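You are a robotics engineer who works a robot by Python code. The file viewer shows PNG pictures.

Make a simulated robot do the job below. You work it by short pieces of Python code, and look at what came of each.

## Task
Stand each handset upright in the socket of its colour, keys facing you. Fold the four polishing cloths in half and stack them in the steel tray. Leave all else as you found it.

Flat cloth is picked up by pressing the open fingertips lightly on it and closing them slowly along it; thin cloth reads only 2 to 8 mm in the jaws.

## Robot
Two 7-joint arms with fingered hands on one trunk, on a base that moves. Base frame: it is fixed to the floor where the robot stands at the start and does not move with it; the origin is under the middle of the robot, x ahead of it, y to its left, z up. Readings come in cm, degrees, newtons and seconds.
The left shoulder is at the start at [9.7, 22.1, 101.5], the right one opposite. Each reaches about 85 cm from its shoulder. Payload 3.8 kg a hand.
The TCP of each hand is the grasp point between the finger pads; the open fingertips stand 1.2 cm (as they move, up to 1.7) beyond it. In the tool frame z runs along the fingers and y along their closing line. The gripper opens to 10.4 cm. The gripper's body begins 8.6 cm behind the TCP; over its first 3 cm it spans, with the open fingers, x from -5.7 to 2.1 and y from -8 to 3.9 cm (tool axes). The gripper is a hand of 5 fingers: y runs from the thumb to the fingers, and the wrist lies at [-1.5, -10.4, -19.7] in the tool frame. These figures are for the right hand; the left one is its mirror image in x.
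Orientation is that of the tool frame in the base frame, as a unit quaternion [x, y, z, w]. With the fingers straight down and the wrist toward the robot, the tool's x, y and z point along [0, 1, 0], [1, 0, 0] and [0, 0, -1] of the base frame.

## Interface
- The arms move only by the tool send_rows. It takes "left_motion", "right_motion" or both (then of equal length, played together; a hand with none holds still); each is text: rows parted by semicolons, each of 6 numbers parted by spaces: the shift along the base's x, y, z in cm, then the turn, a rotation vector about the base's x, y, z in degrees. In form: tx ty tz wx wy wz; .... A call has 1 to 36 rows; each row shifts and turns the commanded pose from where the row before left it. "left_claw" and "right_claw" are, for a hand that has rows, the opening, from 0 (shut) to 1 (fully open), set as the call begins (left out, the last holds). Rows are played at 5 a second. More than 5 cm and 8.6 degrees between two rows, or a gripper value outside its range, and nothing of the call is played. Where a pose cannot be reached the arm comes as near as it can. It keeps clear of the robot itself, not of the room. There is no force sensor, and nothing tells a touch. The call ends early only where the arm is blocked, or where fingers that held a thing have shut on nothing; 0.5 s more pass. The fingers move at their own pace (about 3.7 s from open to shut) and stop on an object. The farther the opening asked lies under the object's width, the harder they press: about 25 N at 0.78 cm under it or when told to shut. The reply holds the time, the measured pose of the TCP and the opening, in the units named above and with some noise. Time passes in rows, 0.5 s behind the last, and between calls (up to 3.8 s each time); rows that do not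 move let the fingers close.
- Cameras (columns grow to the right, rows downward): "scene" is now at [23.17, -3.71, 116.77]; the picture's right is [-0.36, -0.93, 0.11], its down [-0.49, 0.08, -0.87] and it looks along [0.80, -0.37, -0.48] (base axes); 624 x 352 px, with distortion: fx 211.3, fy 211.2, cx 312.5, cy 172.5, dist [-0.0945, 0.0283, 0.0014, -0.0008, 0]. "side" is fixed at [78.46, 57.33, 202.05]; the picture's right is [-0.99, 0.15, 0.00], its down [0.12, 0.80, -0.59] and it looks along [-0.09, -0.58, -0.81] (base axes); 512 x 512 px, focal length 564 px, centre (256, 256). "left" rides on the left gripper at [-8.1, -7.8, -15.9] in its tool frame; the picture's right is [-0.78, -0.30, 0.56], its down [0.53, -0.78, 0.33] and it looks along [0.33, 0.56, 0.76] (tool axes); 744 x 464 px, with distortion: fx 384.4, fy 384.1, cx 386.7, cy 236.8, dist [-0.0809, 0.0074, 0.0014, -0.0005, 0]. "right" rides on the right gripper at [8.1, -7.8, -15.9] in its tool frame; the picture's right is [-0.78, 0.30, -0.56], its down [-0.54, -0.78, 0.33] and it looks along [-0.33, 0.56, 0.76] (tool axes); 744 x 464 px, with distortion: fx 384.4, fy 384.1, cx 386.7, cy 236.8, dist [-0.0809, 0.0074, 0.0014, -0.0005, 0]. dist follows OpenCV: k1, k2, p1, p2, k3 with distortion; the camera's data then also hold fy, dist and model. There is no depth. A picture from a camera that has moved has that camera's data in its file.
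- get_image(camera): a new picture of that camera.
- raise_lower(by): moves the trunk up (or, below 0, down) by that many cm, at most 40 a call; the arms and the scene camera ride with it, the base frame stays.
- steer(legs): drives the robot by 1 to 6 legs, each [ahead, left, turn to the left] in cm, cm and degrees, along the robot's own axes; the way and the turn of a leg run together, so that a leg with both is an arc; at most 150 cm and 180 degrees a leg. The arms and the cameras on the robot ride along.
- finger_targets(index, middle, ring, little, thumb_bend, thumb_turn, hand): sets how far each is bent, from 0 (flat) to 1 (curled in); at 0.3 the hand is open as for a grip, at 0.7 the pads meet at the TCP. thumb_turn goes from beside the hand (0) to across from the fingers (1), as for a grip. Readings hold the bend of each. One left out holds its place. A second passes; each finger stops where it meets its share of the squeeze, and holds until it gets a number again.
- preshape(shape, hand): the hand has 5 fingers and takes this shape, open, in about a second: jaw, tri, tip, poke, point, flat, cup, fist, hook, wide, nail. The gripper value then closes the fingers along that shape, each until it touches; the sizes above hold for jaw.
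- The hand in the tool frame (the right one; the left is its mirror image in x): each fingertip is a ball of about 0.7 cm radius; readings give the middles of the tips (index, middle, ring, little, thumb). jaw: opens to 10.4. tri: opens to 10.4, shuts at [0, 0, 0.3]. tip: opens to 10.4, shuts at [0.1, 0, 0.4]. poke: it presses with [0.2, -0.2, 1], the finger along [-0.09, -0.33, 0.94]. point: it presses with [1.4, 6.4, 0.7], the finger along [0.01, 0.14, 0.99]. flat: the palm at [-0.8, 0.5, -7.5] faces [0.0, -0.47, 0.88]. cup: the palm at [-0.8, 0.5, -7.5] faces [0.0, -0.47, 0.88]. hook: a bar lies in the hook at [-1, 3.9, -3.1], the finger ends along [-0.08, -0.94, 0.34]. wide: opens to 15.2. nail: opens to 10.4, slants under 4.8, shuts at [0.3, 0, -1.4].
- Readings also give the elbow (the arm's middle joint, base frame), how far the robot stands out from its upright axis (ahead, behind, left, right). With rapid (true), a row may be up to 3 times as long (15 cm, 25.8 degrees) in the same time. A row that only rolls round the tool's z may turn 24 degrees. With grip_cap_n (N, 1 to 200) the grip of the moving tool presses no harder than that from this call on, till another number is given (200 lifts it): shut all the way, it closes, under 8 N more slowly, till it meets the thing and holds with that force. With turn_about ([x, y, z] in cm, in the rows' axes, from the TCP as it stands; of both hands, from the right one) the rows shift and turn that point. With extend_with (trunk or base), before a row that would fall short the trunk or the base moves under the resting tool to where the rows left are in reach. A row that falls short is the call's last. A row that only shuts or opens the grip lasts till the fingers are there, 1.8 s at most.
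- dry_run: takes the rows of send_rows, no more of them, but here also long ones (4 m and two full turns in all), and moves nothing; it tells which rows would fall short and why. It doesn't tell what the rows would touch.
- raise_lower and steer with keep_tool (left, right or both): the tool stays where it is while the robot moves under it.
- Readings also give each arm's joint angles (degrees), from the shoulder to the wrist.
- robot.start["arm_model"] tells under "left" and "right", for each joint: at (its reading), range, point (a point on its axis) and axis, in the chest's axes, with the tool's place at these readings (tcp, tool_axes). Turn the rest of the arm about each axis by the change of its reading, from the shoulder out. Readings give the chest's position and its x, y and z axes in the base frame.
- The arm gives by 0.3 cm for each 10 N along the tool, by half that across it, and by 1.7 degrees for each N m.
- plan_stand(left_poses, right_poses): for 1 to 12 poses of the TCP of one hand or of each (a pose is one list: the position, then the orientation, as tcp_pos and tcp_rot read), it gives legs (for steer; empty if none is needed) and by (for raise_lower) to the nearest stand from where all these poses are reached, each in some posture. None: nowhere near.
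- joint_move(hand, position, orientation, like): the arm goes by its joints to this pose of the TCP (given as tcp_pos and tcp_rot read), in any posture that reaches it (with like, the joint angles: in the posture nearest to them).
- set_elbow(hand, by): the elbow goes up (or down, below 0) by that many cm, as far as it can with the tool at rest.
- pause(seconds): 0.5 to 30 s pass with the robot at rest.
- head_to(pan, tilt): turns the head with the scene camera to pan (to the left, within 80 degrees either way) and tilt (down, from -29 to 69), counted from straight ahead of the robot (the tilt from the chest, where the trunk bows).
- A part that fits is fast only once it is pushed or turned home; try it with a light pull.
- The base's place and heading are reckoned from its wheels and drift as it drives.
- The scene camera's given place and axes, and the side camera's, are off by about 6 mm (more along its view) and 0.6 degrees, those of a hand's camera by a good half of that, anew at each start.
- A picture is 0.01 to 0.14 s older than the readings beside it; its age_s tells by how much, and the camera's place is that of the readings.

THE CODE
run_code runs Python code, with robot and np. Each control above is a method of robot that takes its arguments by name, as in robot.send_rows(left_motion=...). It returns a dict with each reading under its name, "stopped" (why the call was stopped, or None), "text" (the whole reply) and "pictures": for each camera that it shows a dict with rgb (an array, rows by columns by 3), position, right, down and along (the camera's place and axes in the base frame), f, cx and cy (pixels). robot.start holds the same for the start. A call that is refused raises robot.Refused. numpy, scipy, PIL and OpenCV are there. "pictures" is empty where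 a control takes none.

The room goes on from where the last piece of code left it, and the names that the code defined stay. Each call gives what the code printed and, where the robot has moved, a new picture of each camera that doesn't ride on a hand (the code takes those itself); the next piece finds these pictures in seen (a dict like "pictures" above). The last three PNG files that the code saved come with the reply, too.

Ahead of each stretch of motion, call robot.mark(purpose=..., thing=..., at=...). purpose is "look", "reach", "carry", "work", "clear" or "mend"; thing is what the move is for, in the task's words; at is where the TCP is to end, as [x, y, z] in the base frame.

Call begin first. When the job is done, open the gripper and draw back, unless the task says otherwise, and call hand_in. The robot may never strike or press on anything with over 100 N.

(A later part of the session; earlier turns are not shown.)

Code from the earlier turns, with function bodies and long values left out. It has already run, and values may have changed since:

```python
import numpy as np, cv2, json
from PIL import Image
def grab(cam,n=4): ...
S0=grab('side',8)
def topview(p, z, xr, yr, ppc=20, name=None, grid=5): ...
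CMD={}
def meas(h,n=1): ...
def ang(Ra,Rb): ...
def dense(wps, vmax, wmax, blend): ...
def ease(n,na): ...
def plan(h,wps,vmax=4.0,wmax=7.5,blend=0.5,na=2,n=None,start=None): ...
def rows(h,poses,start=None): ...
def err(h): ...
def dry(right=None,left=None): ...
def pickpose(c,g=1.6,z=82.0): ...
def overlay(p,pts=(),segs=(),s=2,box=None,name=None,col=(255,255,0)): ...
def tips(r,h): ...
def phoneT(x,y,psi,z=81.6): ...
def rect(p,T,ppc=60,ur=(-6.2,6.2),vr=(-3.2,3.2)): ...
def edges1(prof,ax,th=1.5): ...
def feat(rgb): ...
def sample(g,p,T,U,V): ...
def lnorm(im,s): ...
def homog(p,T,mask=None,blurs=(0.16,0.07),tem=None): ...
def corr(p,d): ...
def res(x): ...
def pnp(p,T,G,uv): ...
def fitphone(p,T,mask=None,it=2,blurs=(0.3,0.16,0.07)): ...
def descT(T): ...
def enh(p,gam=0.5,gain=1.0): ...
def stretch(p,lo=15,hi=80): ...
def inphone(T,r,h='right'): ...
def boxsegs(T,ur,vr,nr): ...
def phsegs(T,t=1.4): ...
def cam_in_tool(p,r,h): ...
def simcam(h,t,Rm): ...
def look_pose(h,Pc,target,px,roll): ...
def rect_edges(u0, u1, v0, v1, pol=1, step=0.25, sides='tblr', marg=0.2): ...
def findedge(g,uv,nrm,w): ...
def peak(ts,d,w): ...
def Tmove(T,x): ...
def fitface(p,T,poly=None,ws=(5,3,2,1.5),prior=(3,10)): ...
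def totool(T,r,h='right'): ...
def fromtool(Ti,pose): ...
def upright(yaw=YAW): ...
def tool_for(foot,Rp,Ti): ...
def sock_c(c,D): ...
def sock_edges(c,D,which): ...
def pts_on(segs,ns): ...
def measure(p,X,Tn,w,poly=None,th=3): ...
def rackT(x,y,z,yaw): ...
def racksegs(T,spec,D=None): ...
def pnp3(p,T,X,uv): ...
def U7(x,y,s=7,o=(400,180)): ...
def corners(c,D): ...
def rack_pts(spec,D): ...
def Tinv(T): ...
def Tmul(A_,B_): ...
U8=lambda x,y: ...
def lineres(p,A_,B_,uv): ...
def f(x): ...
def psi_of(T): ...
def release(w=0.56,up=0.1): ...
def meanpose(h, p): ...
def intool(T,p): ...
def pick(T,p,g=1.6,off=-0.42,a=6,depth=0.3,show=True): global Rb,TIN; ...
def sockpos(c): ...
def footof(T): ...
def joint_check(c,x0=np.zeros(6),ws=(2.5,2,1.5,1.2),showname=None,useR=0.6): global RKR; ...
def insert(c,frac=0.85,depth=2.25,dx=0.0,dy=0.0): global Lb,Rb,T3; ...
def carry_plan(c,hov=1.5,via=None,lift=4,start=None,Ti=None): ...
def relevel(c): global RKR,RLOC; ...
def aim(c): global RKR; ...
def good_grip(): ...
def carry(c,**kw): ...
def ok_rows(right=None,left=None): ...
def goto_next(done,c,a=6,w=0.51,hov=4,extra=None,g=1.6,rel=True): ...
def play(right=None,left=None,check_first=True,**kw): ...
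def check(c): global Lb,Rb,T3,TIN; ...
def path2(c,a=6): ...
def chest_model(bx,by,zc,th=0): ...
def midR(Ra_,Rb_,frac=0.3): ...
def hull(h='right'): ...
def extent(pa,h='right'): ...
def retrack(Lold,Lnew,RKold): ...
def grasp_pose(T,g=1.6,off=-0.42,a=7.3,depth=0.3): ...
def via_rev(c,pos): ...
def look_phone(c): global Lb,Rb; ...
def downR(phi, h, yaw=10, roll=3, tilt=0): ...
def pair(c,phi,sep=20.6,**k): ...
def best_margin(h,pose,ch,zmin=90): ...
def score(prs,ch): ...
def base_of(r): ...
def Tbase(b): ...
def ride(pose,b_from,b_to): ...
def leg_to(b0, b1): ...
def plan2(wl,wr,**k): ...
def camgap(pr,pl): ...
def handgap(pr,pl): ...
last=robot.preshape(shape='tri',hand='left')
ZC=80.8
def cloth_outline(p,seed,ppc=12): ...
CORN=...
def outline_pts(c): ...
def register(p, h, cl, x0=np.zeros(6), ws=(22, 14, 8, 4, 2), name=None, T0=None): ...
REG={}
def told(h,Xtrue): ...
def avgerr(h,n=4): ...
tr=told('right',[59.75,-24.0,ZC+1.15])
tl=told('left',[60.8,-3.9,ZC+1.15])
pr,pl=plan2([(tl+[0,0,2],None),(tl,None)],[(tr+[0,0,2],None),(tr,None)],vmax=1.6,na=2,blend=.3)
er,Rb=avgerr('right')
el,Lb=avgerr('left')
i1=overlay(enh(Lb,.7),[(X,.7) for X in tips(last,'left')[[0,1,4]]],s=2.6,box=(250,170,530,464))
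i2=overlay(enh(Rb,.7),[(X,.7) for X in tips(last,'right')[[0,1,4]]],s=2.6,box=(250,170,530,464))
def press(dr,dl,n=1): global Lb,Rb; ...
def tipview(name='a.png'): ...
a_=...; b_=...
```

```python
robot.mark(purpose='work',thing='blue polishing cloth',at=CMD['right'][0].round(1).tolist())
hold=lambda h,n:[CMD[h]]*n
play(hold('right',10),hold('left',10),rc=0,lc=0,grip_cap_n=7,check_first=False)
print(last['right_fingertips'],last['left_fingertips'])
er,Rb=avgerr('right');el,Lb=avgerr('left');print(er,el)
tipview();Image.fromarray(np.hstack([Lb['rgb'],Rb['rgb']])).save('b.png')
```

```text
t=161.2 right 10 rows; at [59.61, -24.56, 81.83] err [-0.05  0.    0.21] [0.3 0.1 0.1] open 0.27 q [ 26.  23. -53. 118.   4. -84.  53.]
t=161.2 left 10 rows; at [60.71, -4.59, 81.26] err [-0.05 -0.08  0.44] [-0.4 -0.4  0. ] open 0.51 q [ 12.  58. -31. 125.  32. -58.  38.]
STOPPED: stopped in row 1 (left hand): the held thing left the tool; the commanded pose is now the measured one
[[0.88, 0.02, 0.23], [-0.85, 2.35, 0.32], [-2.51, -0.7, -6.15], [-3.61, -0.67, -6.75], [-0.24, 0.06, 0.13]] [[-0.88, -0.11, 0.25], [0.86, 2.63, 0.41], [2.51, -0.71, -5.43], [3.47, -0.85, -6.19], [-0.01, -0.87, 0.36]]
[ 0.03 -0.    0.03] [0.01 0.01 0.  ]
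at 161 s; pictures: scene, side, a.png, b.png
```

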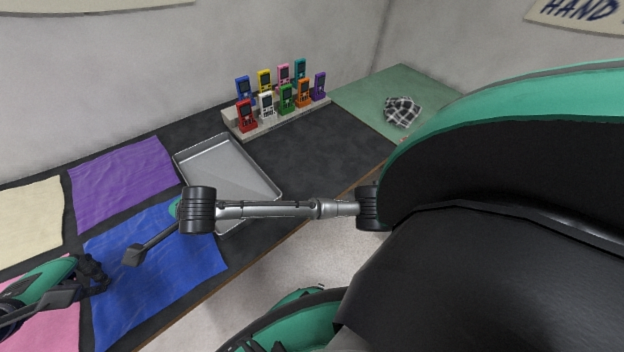

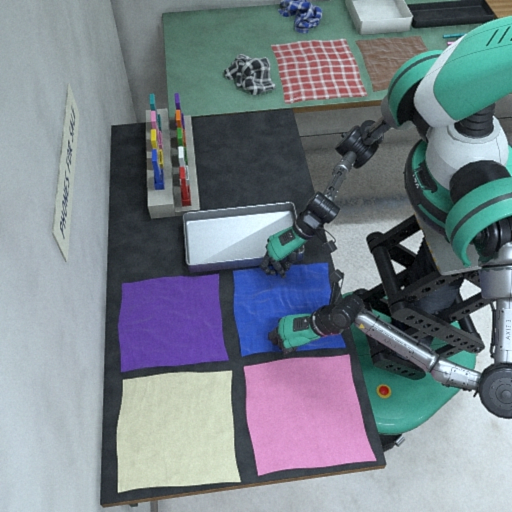

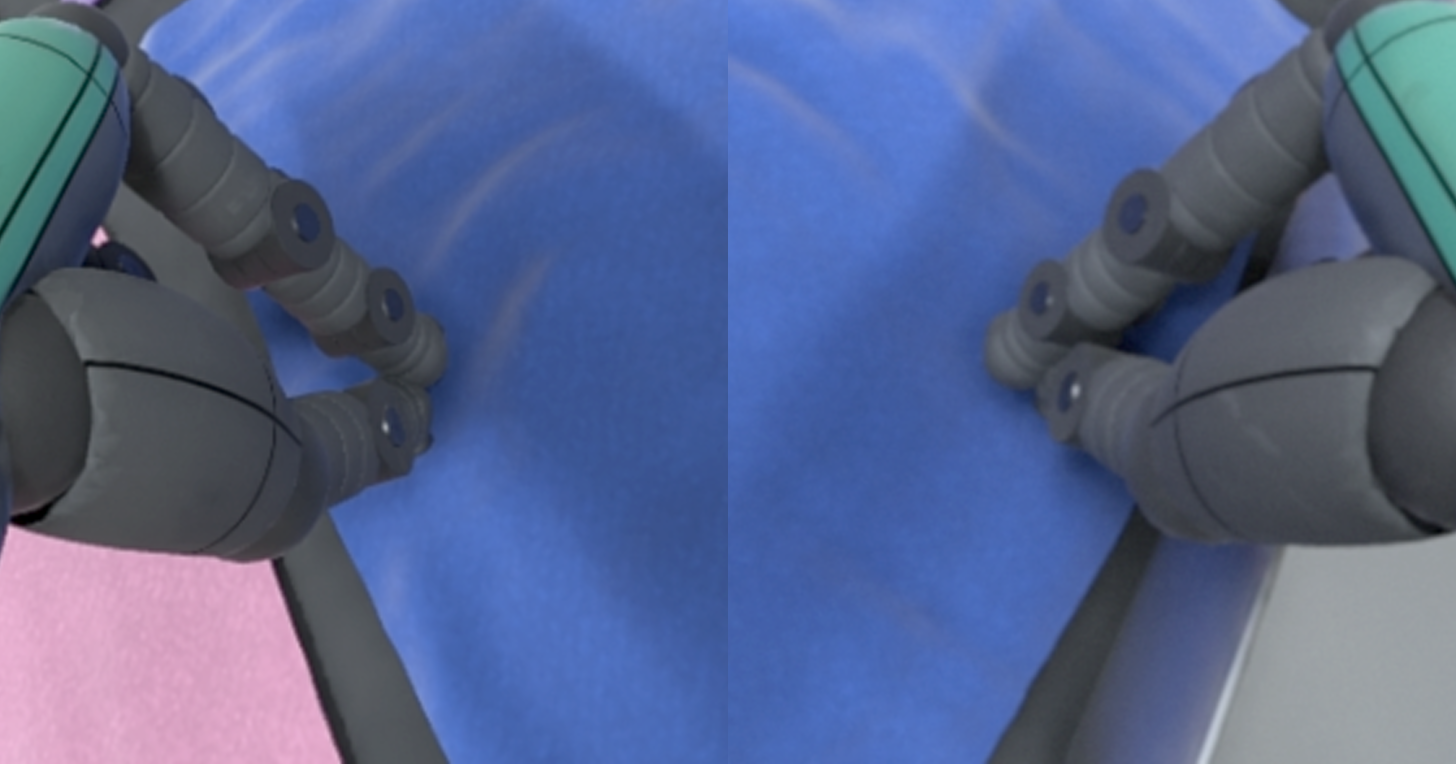

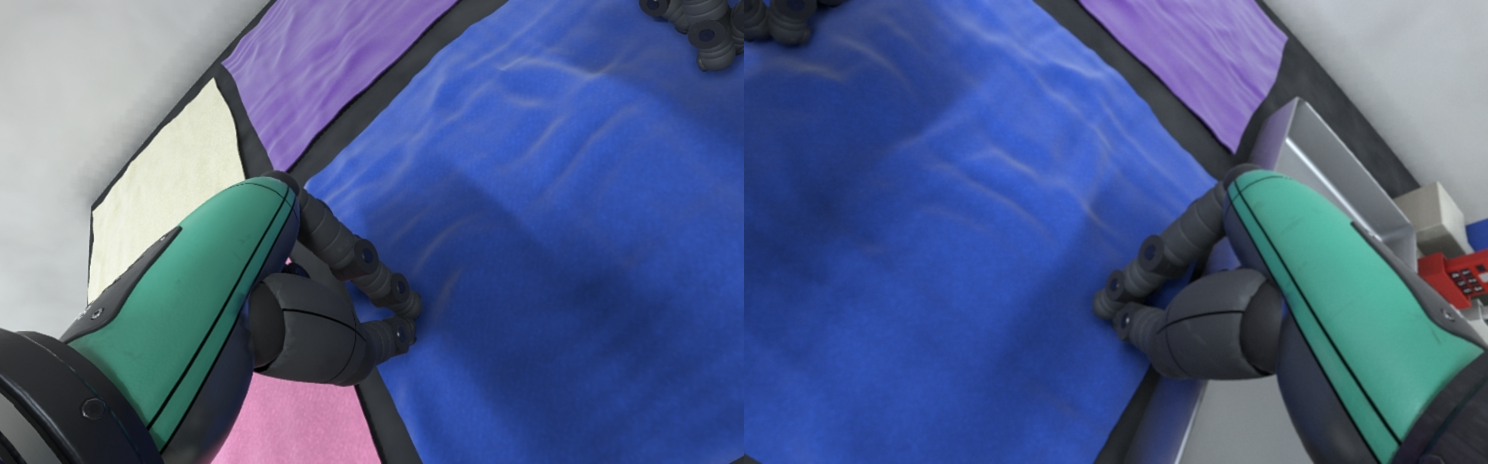

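```python
robot.mark(purpose='mend',thing='blue polishing cloth',at=[59.7,-24.6,81.5])
Rr=downR(-3,'right',roll=1.8,tilt=2.5);Rl=downR(-3,'left',roll=1.5,tilt=2.0)
pr_=np.array([59.66,-24.56,81.5]);pl_=np.array([60.76,-4.51,80.75])
pr=[(pr_+[0,0,z],Rr) for z in(1.0,1.3,1.3,1.3,1.3,1.3,1.3,1.3,0.8,0.3,0)];pl=[(pl_+[0,0,z],Rl) for z in(1.0,1.3,1.3,1.3,1.3,1.3,1.3,1.3,0.8,0.3,0)]
play(pr,pl,rc=0.42,lc=0.42,grip_cap_n=25)
er,Rb=avgerr('right');el,Lb=avgerr('left');print(er,el,last['right_fingertips'],last['left_fingertips'])
tipview()
```

```text
t=163.7 right 11 rows; at [59.67, -24.48, 81.94] err [0.01 0.08 0.44] [ 0.4 -0.3  0. ] open 4.39 q [ 25.  23. -54. 119.  -0. -84.  53.]
t=163.7 left 11 rows; at [60.81, -4.56, 81.29] err [ 0.05 -0.05  0.54] [-0. -0. -0.] open 4.32 q [ 11.  58. -31. 125.  28. -58.  39.]
[0.03 0.07 0.45] [ 0.08 -0.04  0.54] [[0.75, 2.92, 0.41], [-0.94, 2.78, 0.35], [-2.42, -0.78, -5.58], [-3.55, -0.9, -6.27], [-0.15, -2.9, 0.34]] [[-0.9, 2.88, 0.45], [0.92, 2.83, 0.42], [2.51, -0.71, -5.43], [3.47, -0.85, -6.19], [0.12, -3.06, 0.26]]
at 164 s; pictures: scene, side, a.png
```

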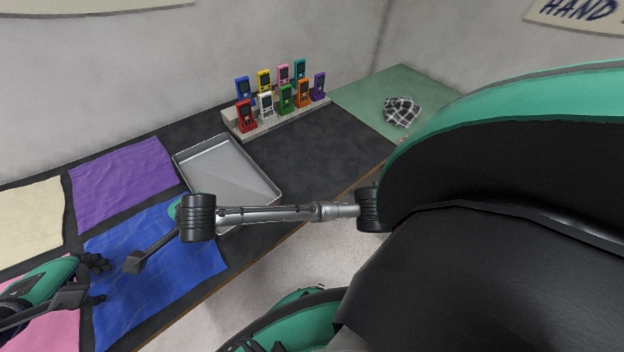

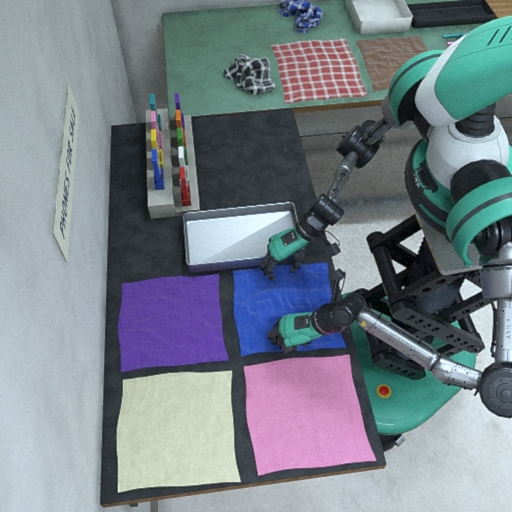

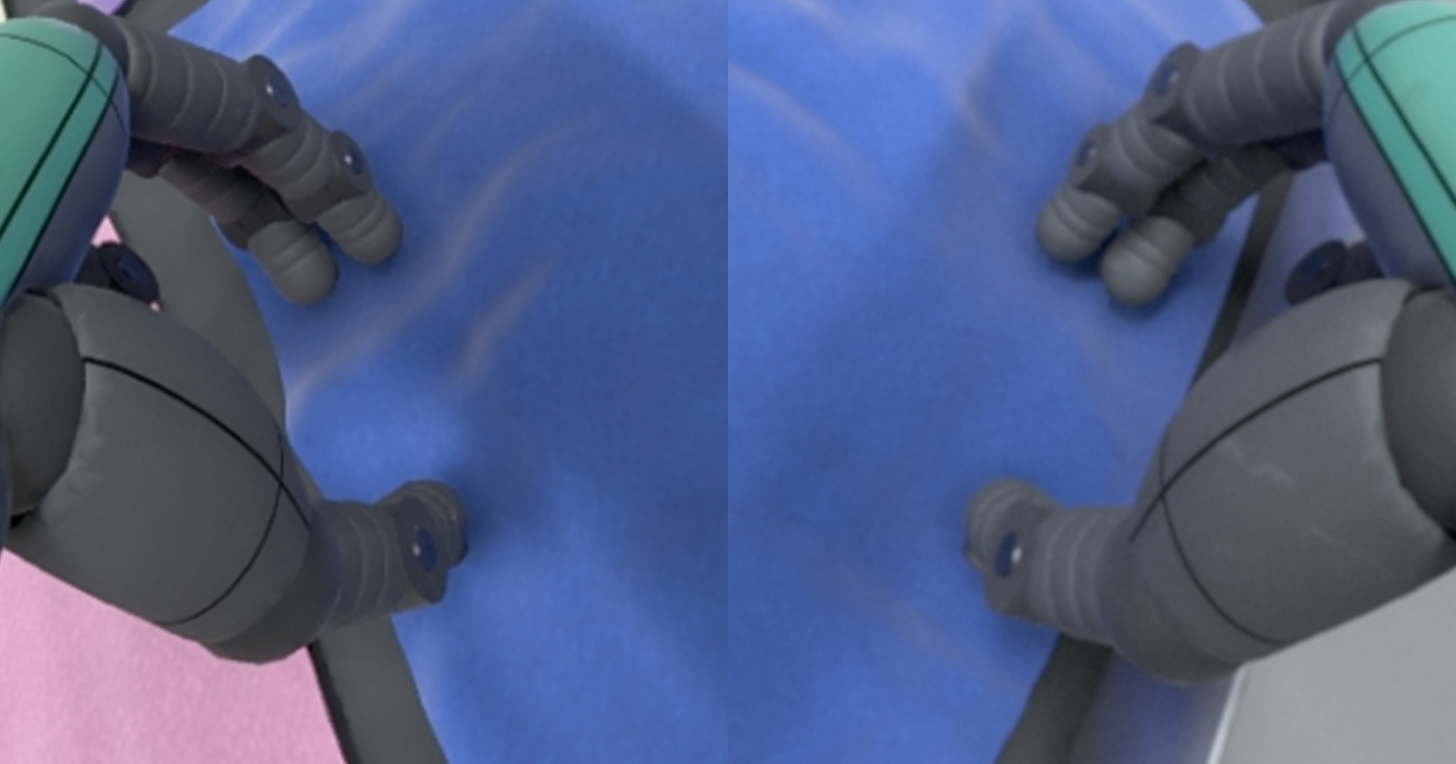

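```python
Rr=downR(-3,'right',roll=1.8,tilt=1.2);Rl=downR(-3,'left',roll=1.5,tilt=0.7)
pr_=np.array([59.66,-24.56,81.62]);pl_=np.array([60.76,-4.51,80.92])
Lpre,Rpre=Lb,Rb
play([(pr_,Rr)]*3,[(pl_,Rl)]*3,rc=0.2,lc=0.2,check_first=False)
er,Rb=avgerr('right');el,Lb=avgerr('left');print(er,el,last['right_fingertips'],last['left_fingertips'])
tipview();Image.fromarray(np.vstack([np.hstack([Lpre['rgb'],Rpre['rgb']]),np.hstack([Lb['rgb'],Rb['rgb']])])).save('b.png')
```

```text
t=165.6 right 3 rows; at [59.8, -24.56, 81.97] err [0.14 0.   0.35] [ 0.2 -0.3  0. ] open 1.9 q [ 26.  23. -54. 118.   1. -85.  52.]
t=165.6 left 3 rows; at [60.88, -4.5, 81.22] err [0.12 0.01 0.3 ] [ 0.1 -0.1 -0.1] open 2.31 q [ 12.  57. -32. 125.  29. -60.  38.]
STOPPED: stopped in row 3 (left hand): the held thing left the tool; the commanded pose is now the measured one
[0.02 0.01 0.01] [ 0.03 -0.    0.01] [[1.01, 2.2, 0.53], [-0.9, 1.78, 0.46], [-2.42, -0.78, -5.58], [-3.57, -0.83, -6.22], [-0.1, -1.82, 0.37]] [[-0.86, 2.23, 0.49], [0.98, 1.84, 0.42], [2.42, -0.8, -5.59], [3.6, -0.84, -6.22], [-0.02, -1.91, 0.25]]
at 166 s; pictures: scene, side, a.png, b.png
```

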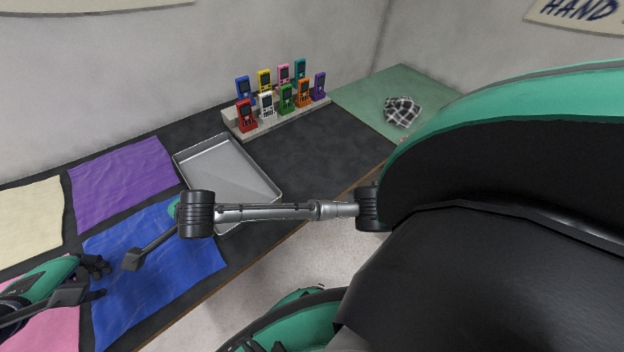

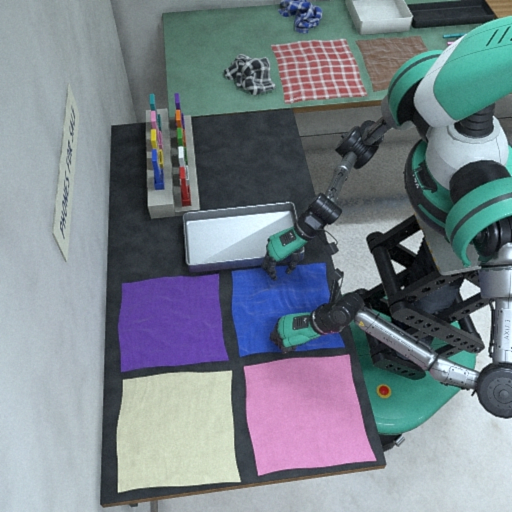

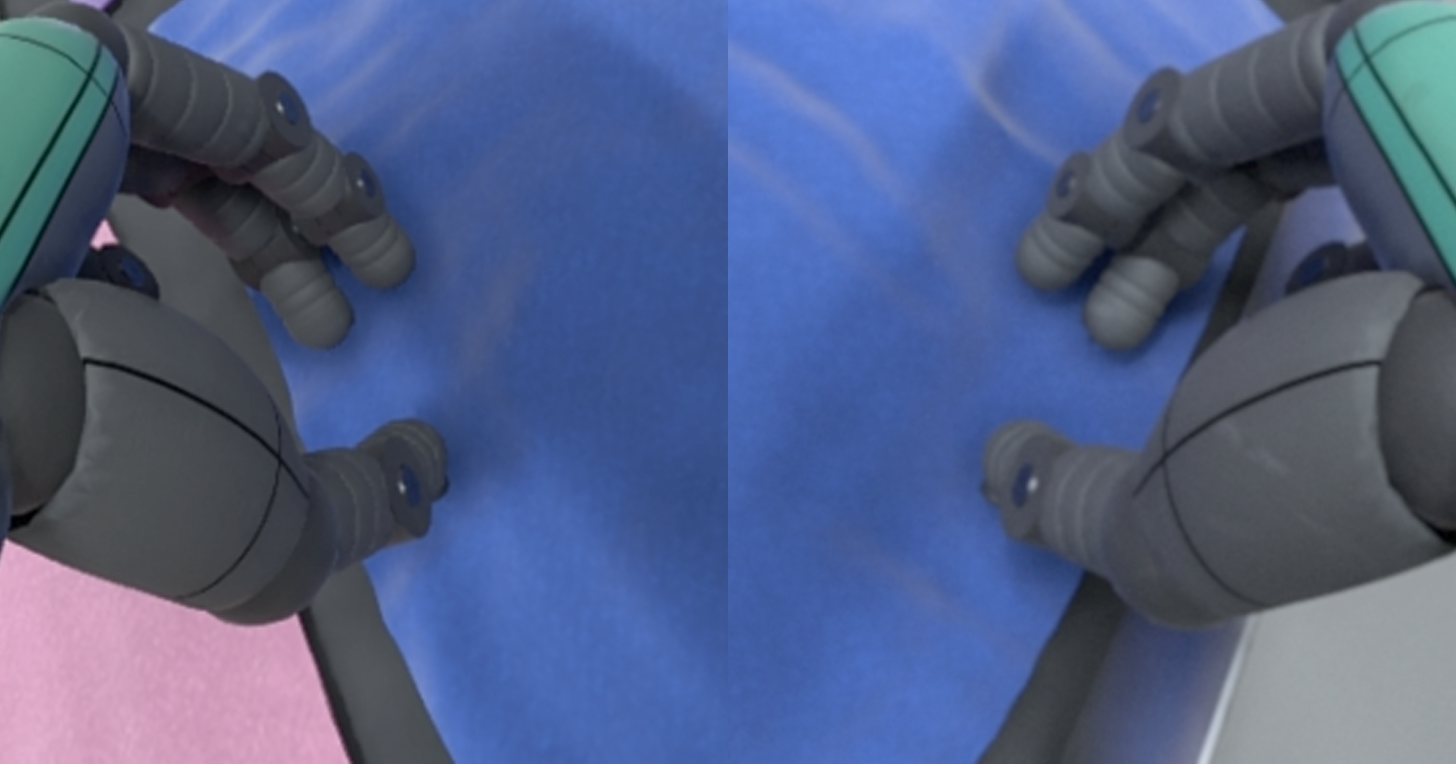

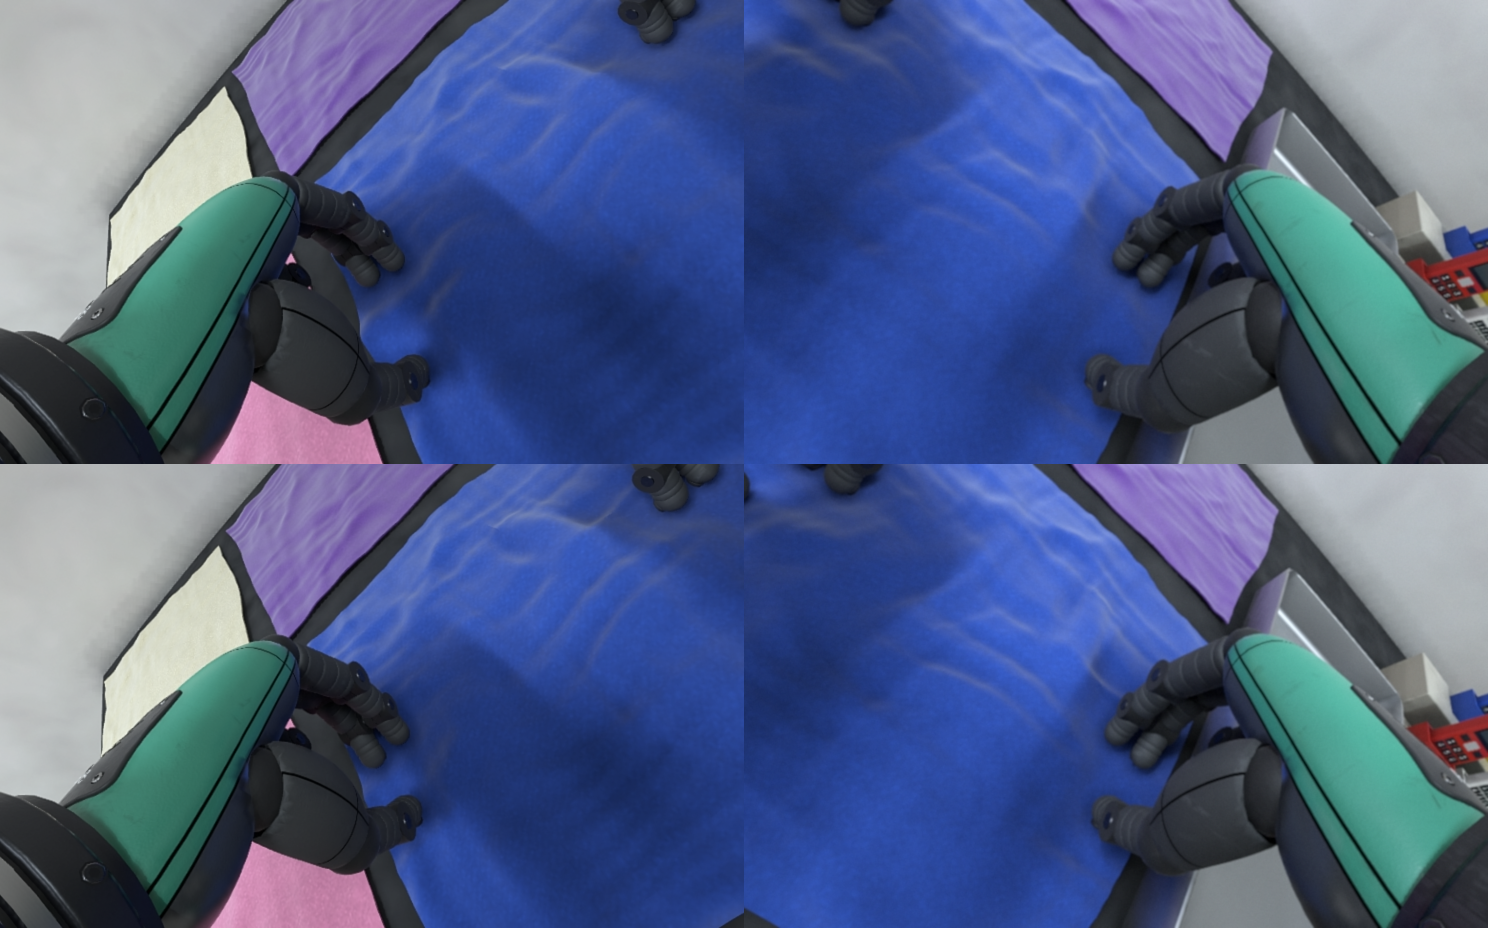

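```python
def hp(im):
    g=im.astype(np.float32).sum(2);d=cv2.GaussianBlur(g,(0,0),1.2)-cv2.GaussianBlur(g,(0,0),6);return d
outs=[]
for h,a_,b_,z,yr in(('left',Lpre,Lb,80.5,(-14,2)),('right',Rpre,Rb,81.2,(-30,-14))):
    A_=topview(a_,z,(52,76),yr,30,grid=0);B_=topview(b_,z,(52,76),yr,30,grid=0)
    outs+= [np.clip(128+hp(A_)*12,0,255).astype(np.uint8),np.clip(128+hp(B_)*12,0,255).astype(np.uint8)]
    fa,fb=hp(A_),hp(B_)
    print(h)
    for x_ in(70,67,64,61,58,56):
        row=[]
        for y_ in((-6,-8,-10,-12) if h=='left' else(-17,-19,-21,-22.5)):
            i,j=int((76-x_)*30),int((yr[1]-y_)*30)
            t=fa[i-24:i+24,j-24:j+24];S_=fb[max(0,i-70):i+70,max(0,j-50):j+50]
            m=cv2.matchTemplate(S_,t,cv2.TM_CCOEFF_NORMED);k=np.unravel_index(m.argmax(),m.shape)
            row.append('(%+.1f %+.1f|%.1f)'%(-(k[0]+max(0,i-70)-(i-24))/30,-(k[1]+max(0,j-50)-(j-24))/30,m.max()))
        print(x_,*row)
Image.fromarray(np.hstack(outs)).resize((1500,562)).save('a.png')
Sb=grab('side',8)
Image.fromarray(np.hstack([topview(q,ZC,(44,78),(-32,4),18,grid=2) for q in(S0,Sb)])).save('b.png')
```

```text
left
70 (-0.9 +0.0|0.9) (+0.5 +0.1|1.0) (+0.5 +0.1|0.9) (+0.6 +0.1|0.9)
67 (-0.8 +0.1|0.9) (+0.5 +0.1|0.9) (+0.5 +0.1|0.9) (+0.5 +0.0|0.9)
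64 (-0.7 +0.1|0.9) (+0.6 +0.1|0.6) (+0.5 +0.1|0.7) (+0.6 +0.0|0.9)
61 (+0.2 -0.1|0.3) (+0.3 +0.0|0.7) (+0.4 +0.1|0.9) (+0.4 +0.1|0.9)
58 (+0.4 +0.0|0.7) (+0.4 +0.1|0.9) (+0.4 +0.0|0.9) (+0.4 +0.1|0.9)
56 (+0.3 +0.0|0.7) (+0.4 +0.0|0.9) (+0.4 +0.0|0.9) (+0.4 +0.0|1.0)
right
70 (+0.5 +0.1|0.9) (+0.5 +0.1|0.9) (+0.5 +0.1|0.9) (+0.5 +0.1|0.9)
67 (+0.5 +0.1|0.8) (+0.8 +0.2|0.8) (+0.7 +0.0|0.8) (+0.6 +0.0|0.9)
64 (+0.6 +0.2|0.8) (+0.7 +0.1|0.7) (+0.7 +0.0|0.8) (-0.9 +0.0|0.8)
61 (+0.5 +0.1|0.9) (+0.6 +0.1|0.7) (+0.6 +0.1|0.6) (-0.5 +0.2|0.4)
58 (+0.6 +0.1|0.7) (+0.6 +0.1|0.8) (+0.7 +0.0|0.7) (+0.6 +0.1|0.6)
56 (+0.5 +0.0|0.8) (+0.6 +0.0|0.8) (+0.6 +0.0|0.8) (+0.7 +0.0|0.7)
at 166 s; pictures: a.png, b.png
```

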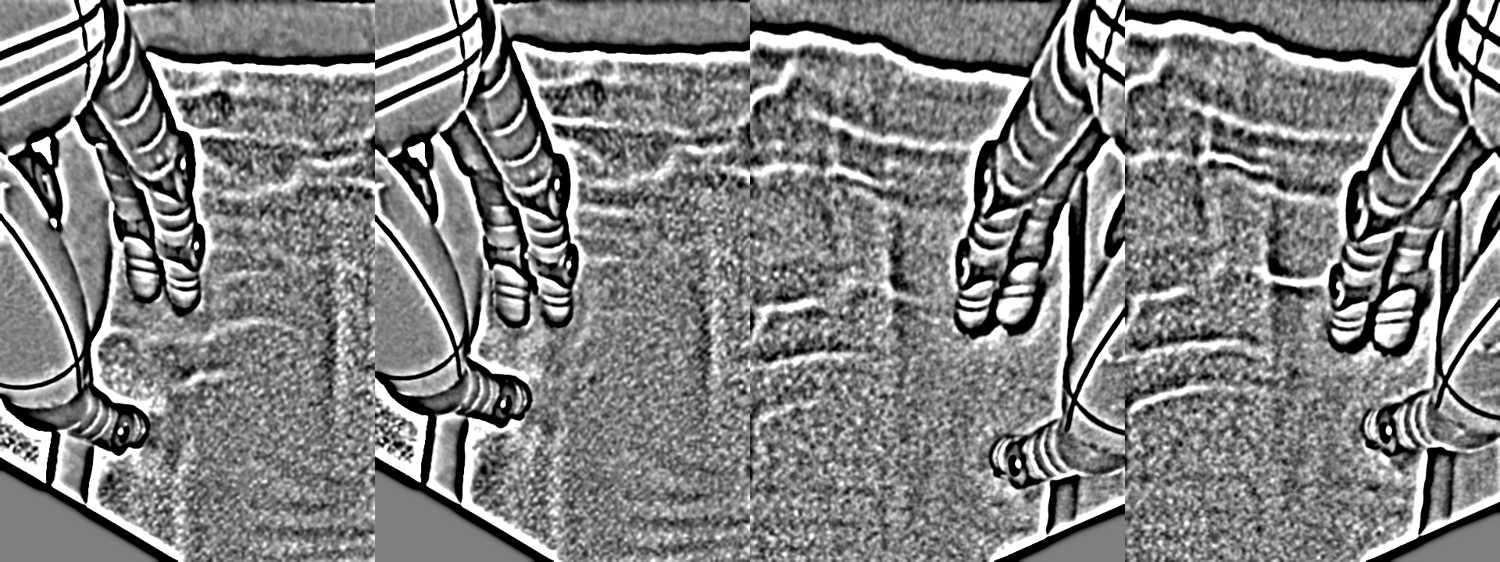

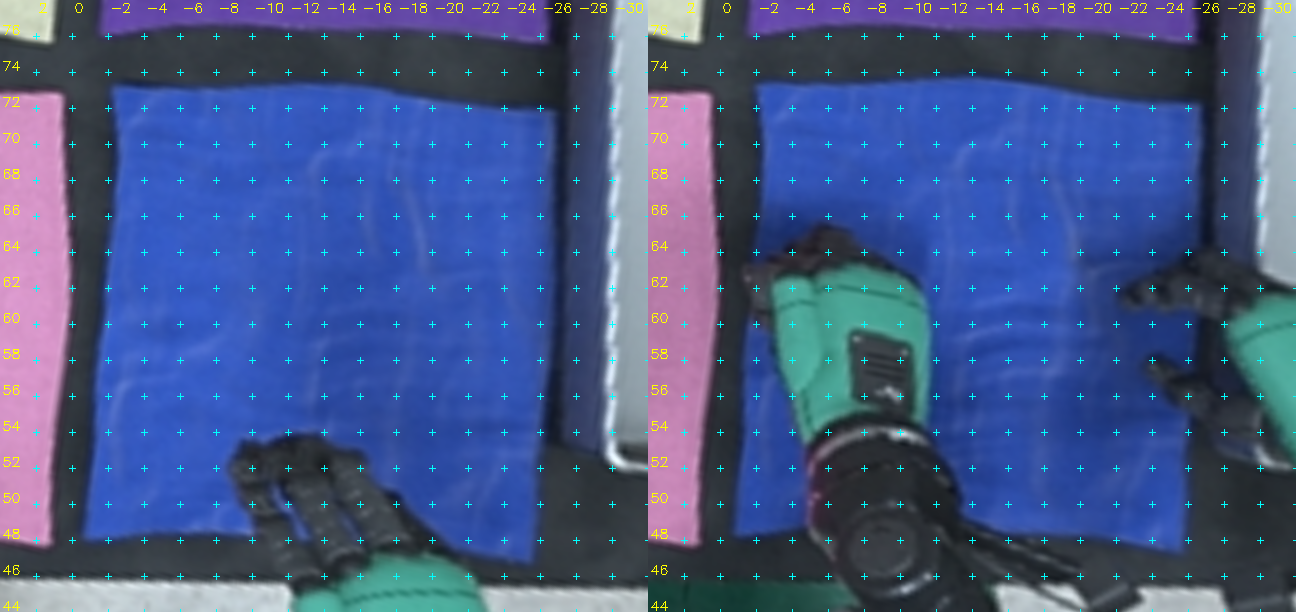

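```python
Rr=downR(-3,'right',roll=1.5,tilt=0.9,yaw=9);Rl=downR(-3,'left',roll=1.3,tilt=1.0,yaw=9)
pr_=np.array([60.0,-24.4,81.72]);pl_=np.array([61.0,-4.7,80.98])
zs=[1.0,1.4]+[1.4]*12+[0.9,0.35,0]
play([(pr_+[0,0,z],Rr) for z in zs[:1]],[(pl_+[0,0,z],Rl) for z in zs[:1]],quiet=True)
play([(pr_+[0,0,z],Rr) for z in zs[1:]],[(pl_+[0,0,z],Rl) for z in zs[1:]],rc=1,lc=1)
er,Rb=avgerr('right');el,Lb=avgerr('left');print(er,el,last['right_fingertips'],last['left_fingertips'])
Lpre,Rpre=Lb,Rb
Image.fromarray(np.hstack([Lb['rgb'],Rb['rgb']])).save('a.png')
```

```text
t=169.9 right 16 rows; at [59.93, -24.39, 81.74] err [-0.07  0.01  0.02] [ 0.2 -0.6  0.1] open 10.17 q [ 26.  22. -54. 118.   0. -85.  53.]
t=169.9 left 16 rows; at [60.94, -4.68, 81.05] err [-0.06  0.02  0.07] [-0.  -0.4 -0.2] open 9.69 q [ 12.  56. -32. 125.  27. -60.  39.]
[-0.05  0.02  0.07] [-0.02  0.02  0.07] [[0.93, 5.73, 0.3], [-0.78, 6.08, 0.41], [-2.42, -0.78, -5.58], [-3.57, -0.83, -6.22], [-0.11, -6.1, 0.17]] [[-0.79, 5.4, 0.35], [0.95, 5.97, 0.4], [2.42, -0.8, -5.59], [3.58, -0.79, -6.11], [0.01, -6.0, 0.16]]
at 171 s; pictures: scene, side, a.png
```

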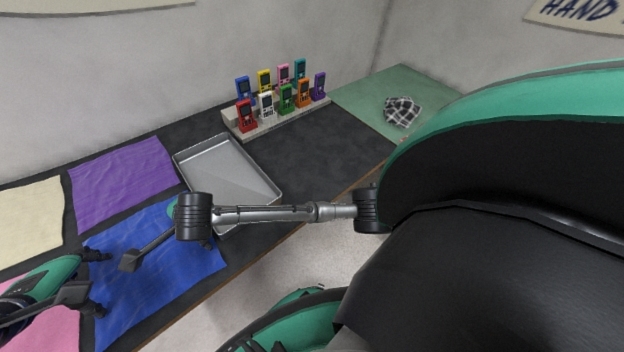

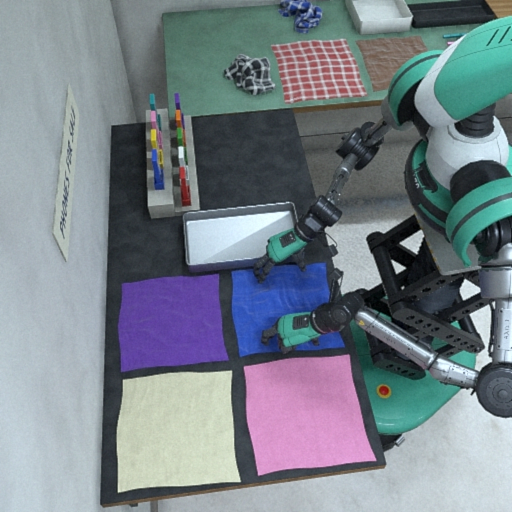

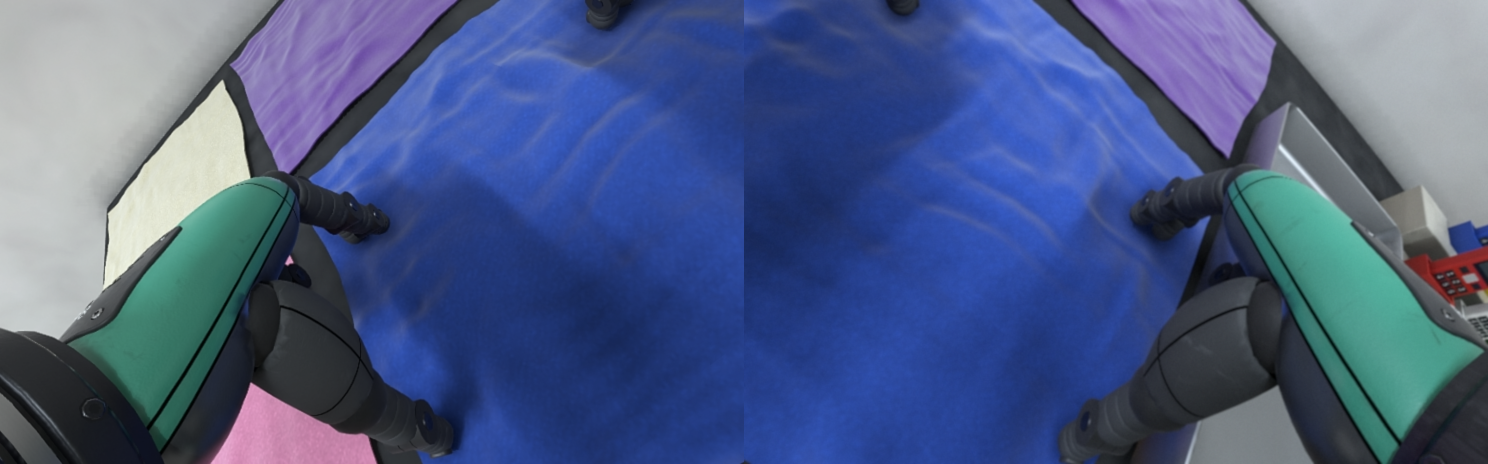

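```python
play(hold('right',5),hold('left',5),rc=0.66,lc=0.66,check_first=False)
er,Rb=avgerr('right');el,Lb=avgerr('left');print(er,el,last['right_fingertips'],last['left_fingertips'])
Image.fromarray(np.hstack([Lb['rgb'],Rb['rgb']])).save('a.png')
Sb=grab('side',8)
topview(Sb,ZC,(44,78),(-32,4),22,'b.png',grid=2)
```

```text
t=174.4 right 5 rows; at [60.08, -24.42, 81.95] err [ 0.08 -0.02  0.23] [ 0.1 -0.2  0.1] open 7.48 q [ 26.  22. -54. 118.   0. -86.  53.]
t=174.4 left 5 rows; at [61.13, -4.76, 81.11] err [ 0.13 -0.06  0.13] [-0.3 -0.4 -0.2] open 2.41 q [ 12.  56. -32. 125.  27. -60.  39.]
STOPPED: stopped in row 3 (right hand): the held thing left the tool; the commanded pose is now the measured one
[-0.01 -0.    0.  ] [0.02 0.02 0.04] [[0.88, 4.14, 0.37], [-0.86, 4.41, 0.44], [-2.43, -0.74, -5.52], [-3.57, -0.83, -6.22], [0.0, -4.86, 0.31]] [[-0.79, 1.88, 0.25], [0.91, 1.85, 0.33], [2.57, -0.67, -6.3], [3.67, -0.6, -6.93], [-0.16, -1.19, 0.12]]
at 175 s; pictures: scene, side, a.png, b.png
```

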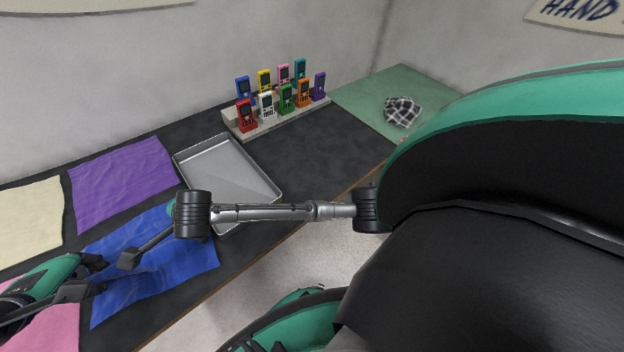

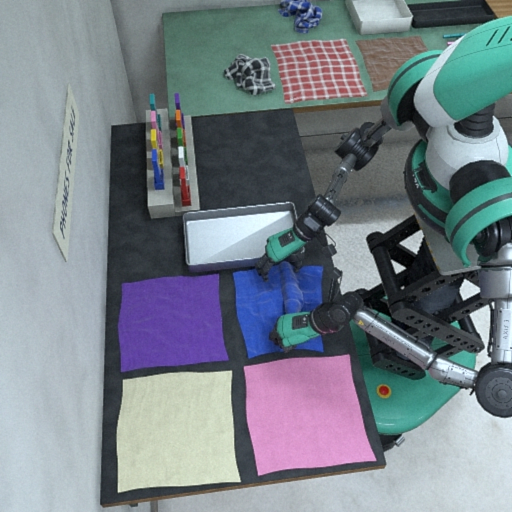

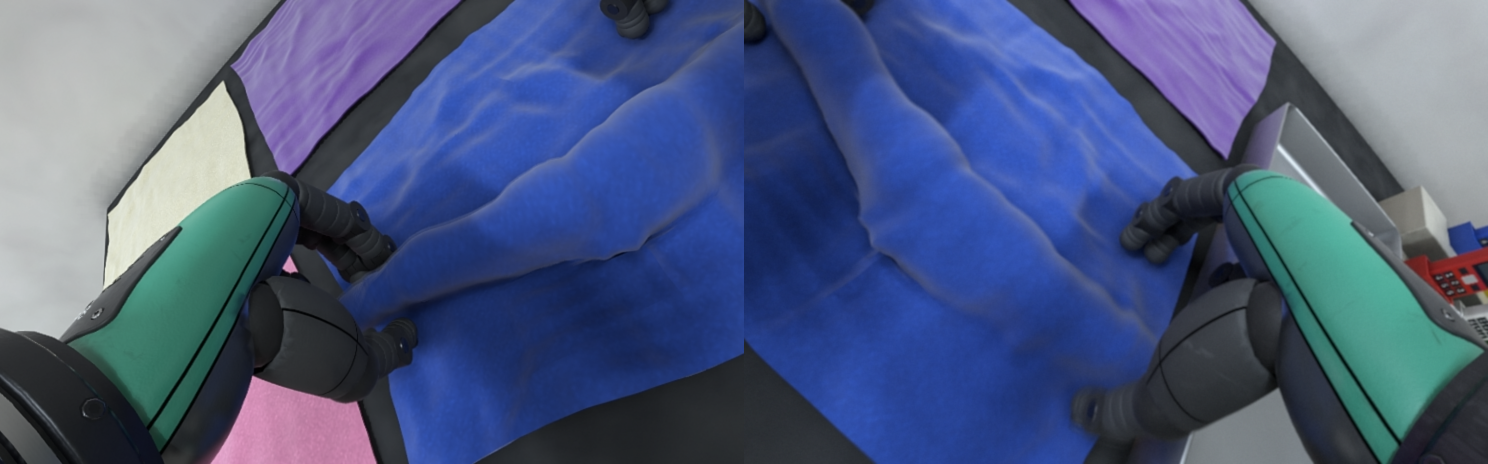

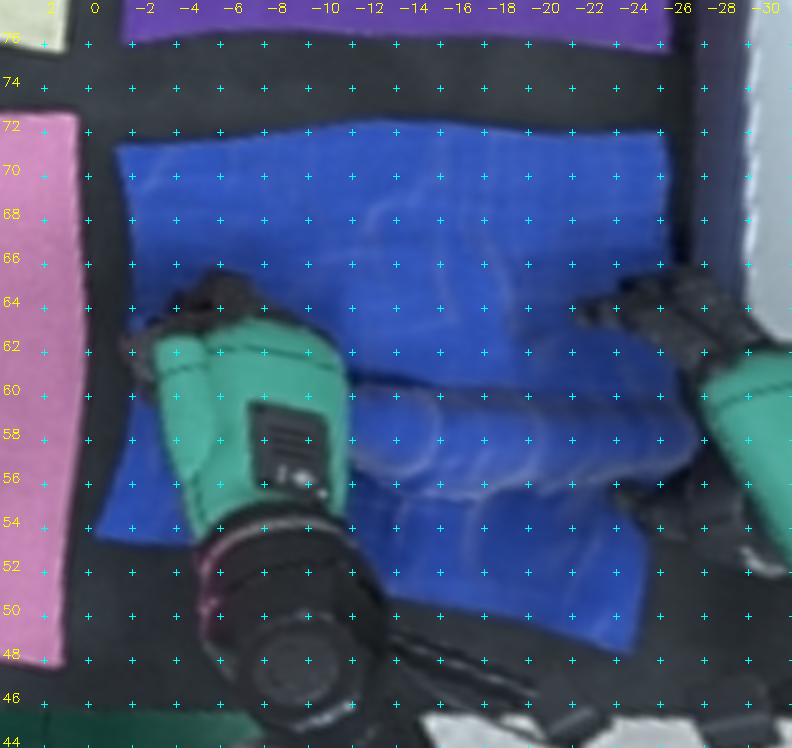

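```python
pl_=robot.get_image(camera='left'); pr_=robot.get_image(camera='right'); ps_=robot.get_image(camera='side')
print(ps_['text'][:3000])
```

```text
taken
at 175 s; pictures: none, as the robot has not moved
```

```python
print(pl_.keys())
Lb=grab('left',3);Rb=grab('right',3);Sb=grab('side',3)
Image.fromarray(np.hstack([enh(Lb,.7)['rgb'],enh(Rb,.7)['rgb']]).astype(np.uint8)).save('a.png')
topview(Sb,80.8,(40,85),(-35,10),20,'b.png',5)
print(tips(last,'left'),tips(last,'right'))
print(last['text'])
```

```text
dict_keys(['stopped', 'text', 'taken', 'pictures'])
[[62.81 -5.93 80.93]
 [63.14 -4.27 80.81]
 [60.89 -1.93 87.33]
 [61.18 -0.86 87.94]
 [59.94 -4.67 80.96]] [[ 64.11 -23.09  81.68]
 [ 64.56 -24.79  81.58]
 [ 59.51 -27.07  87.39]
 [ 59.53 -28.23  88.06]
 [ 55.25 -24.93  81.54]]
time: 174.4
left_tcp_pos: [61.13, -4.76, 81.11]
left_tcp_rot: [0.778, 0.628, -0.001, 0.017]
left_opening: 2.41
left_shape: tri
left_bend: [0.61, 0.62, 1.0, 1.0, 0.63, 1.0]
left_fingertips: [[-0.79, 1.88, 0.25], [0.91, 1.85, 0.33], [2.57, -0.67, -6.3], [3.67, -0.6, -6.93], [-0.16, -1.19, 0.12]]
left_joint angles: [12.0, 56.2, -31.7, 124.9, 27.3, -59.9, 39.3]
left_elbow: [26.1, 21.2, 101.32]
right_tcp_pos: [60.08, -24.42, 81.95]
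right_tcp_rot: [0.668, 0.744, 0.016, -0.003]
right_opening: 7.48
right_shape: tri
right_bend: [0.43, 0.42, 0.95, 0.96, 0.4, 0.99]
right_fingertips: [[0.88, 4.14, 0.37], [-0.86, 4.41, 0.44], [-2.43, -0.74, -5.52], [-3.57, -0.83, -6.22], [0.0, -4.86, 0.31]]
right_joint angles: [26.0, 21.9, -53.5, 117.5, 0.5, -85.7, 52.8]
right_elbow: [33.51, -55.1, 92.81]
left joints allow a turn about the tool's z of: [210.0, -100.0]
right joints allow a turn about the tool's z of: [60.0, -230.0]
trunk travel left (down, up): [-26.1, 19.6]
robot x, y, heading: [18.2, -24.46, 0.2]
stands out: [49.0, 36.0, 53.0, 37.0]
chest position: [18.08, -24.39, 118.88]
chest axes: [[0.9948, 0.006, -0.1019], [-0.006, 1.0, 0.0], [0.1019, 0.0006, 0.9948]]
head pan, tilt: [-42.0, 47.9]
stopped in row 3 (right hand): the held thing left the tool; the commanded pose is now the measured one
at 175 s; pictures: a.png, b.png
```

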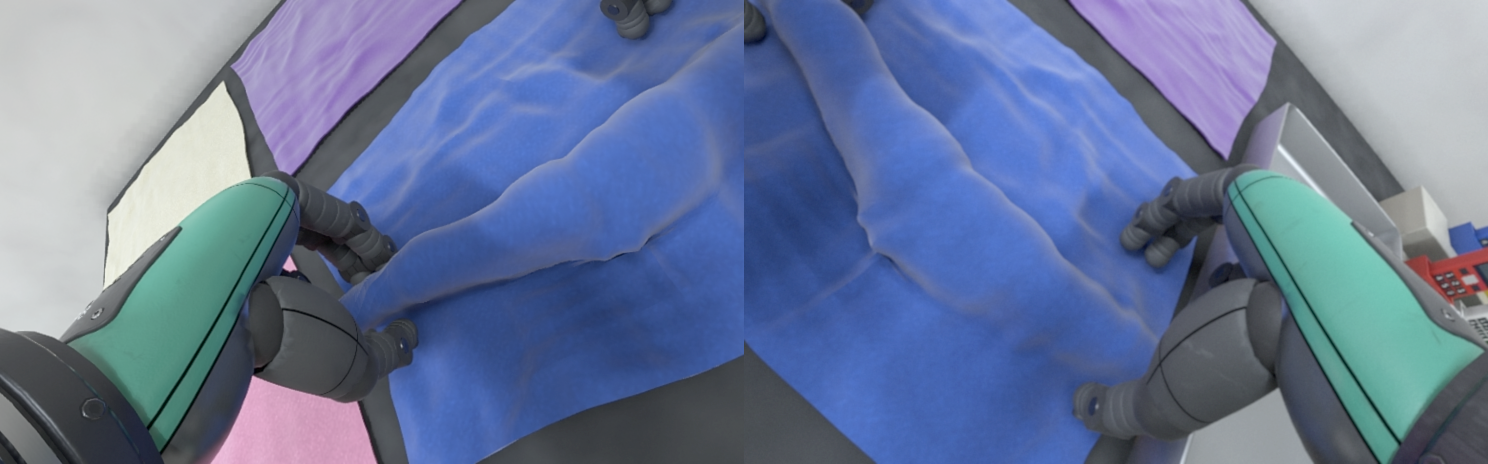

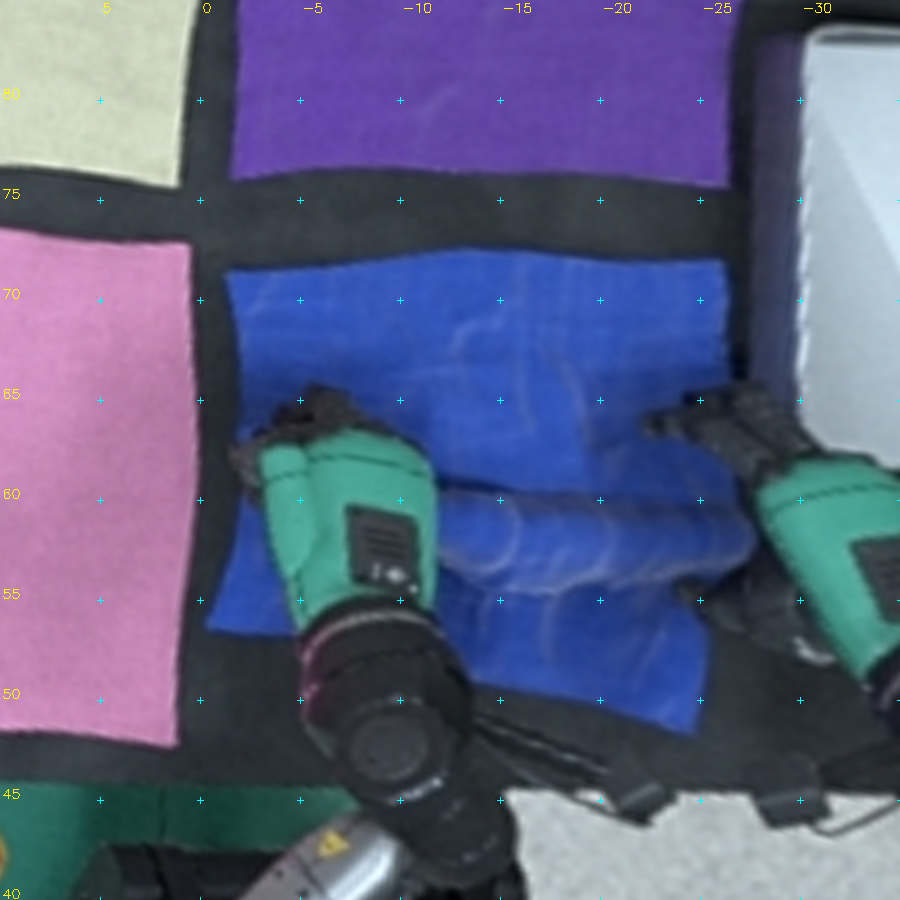

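```python
print(CORN.get('blue'))
for h in ['left','right']:
    print(h,told(h,np.array([60,-5 if h=='left' else -24,ZC])))
a=topview(enh(Lb,.7),80.9,(45,76),(-20,3),22,'a.png',2)
b=topview(enh(Rb,.7),81.65,(45,76),(-30,-7),22,'b.png',2)
Image.fromarray(np.hstack([np.array(Image.open('a.png')),np.array(Image.open('b.png'))])).save('a.png')
```

```text
[(48.0, -0.7), (46.8, -25.7), (71.9, -26.9), (73.3, -2.4)]
left [59.98 -5.61 80.76]
right [ 59.94 -24.54  81.63]
at 175 s; pictures: b.png, a.png
```

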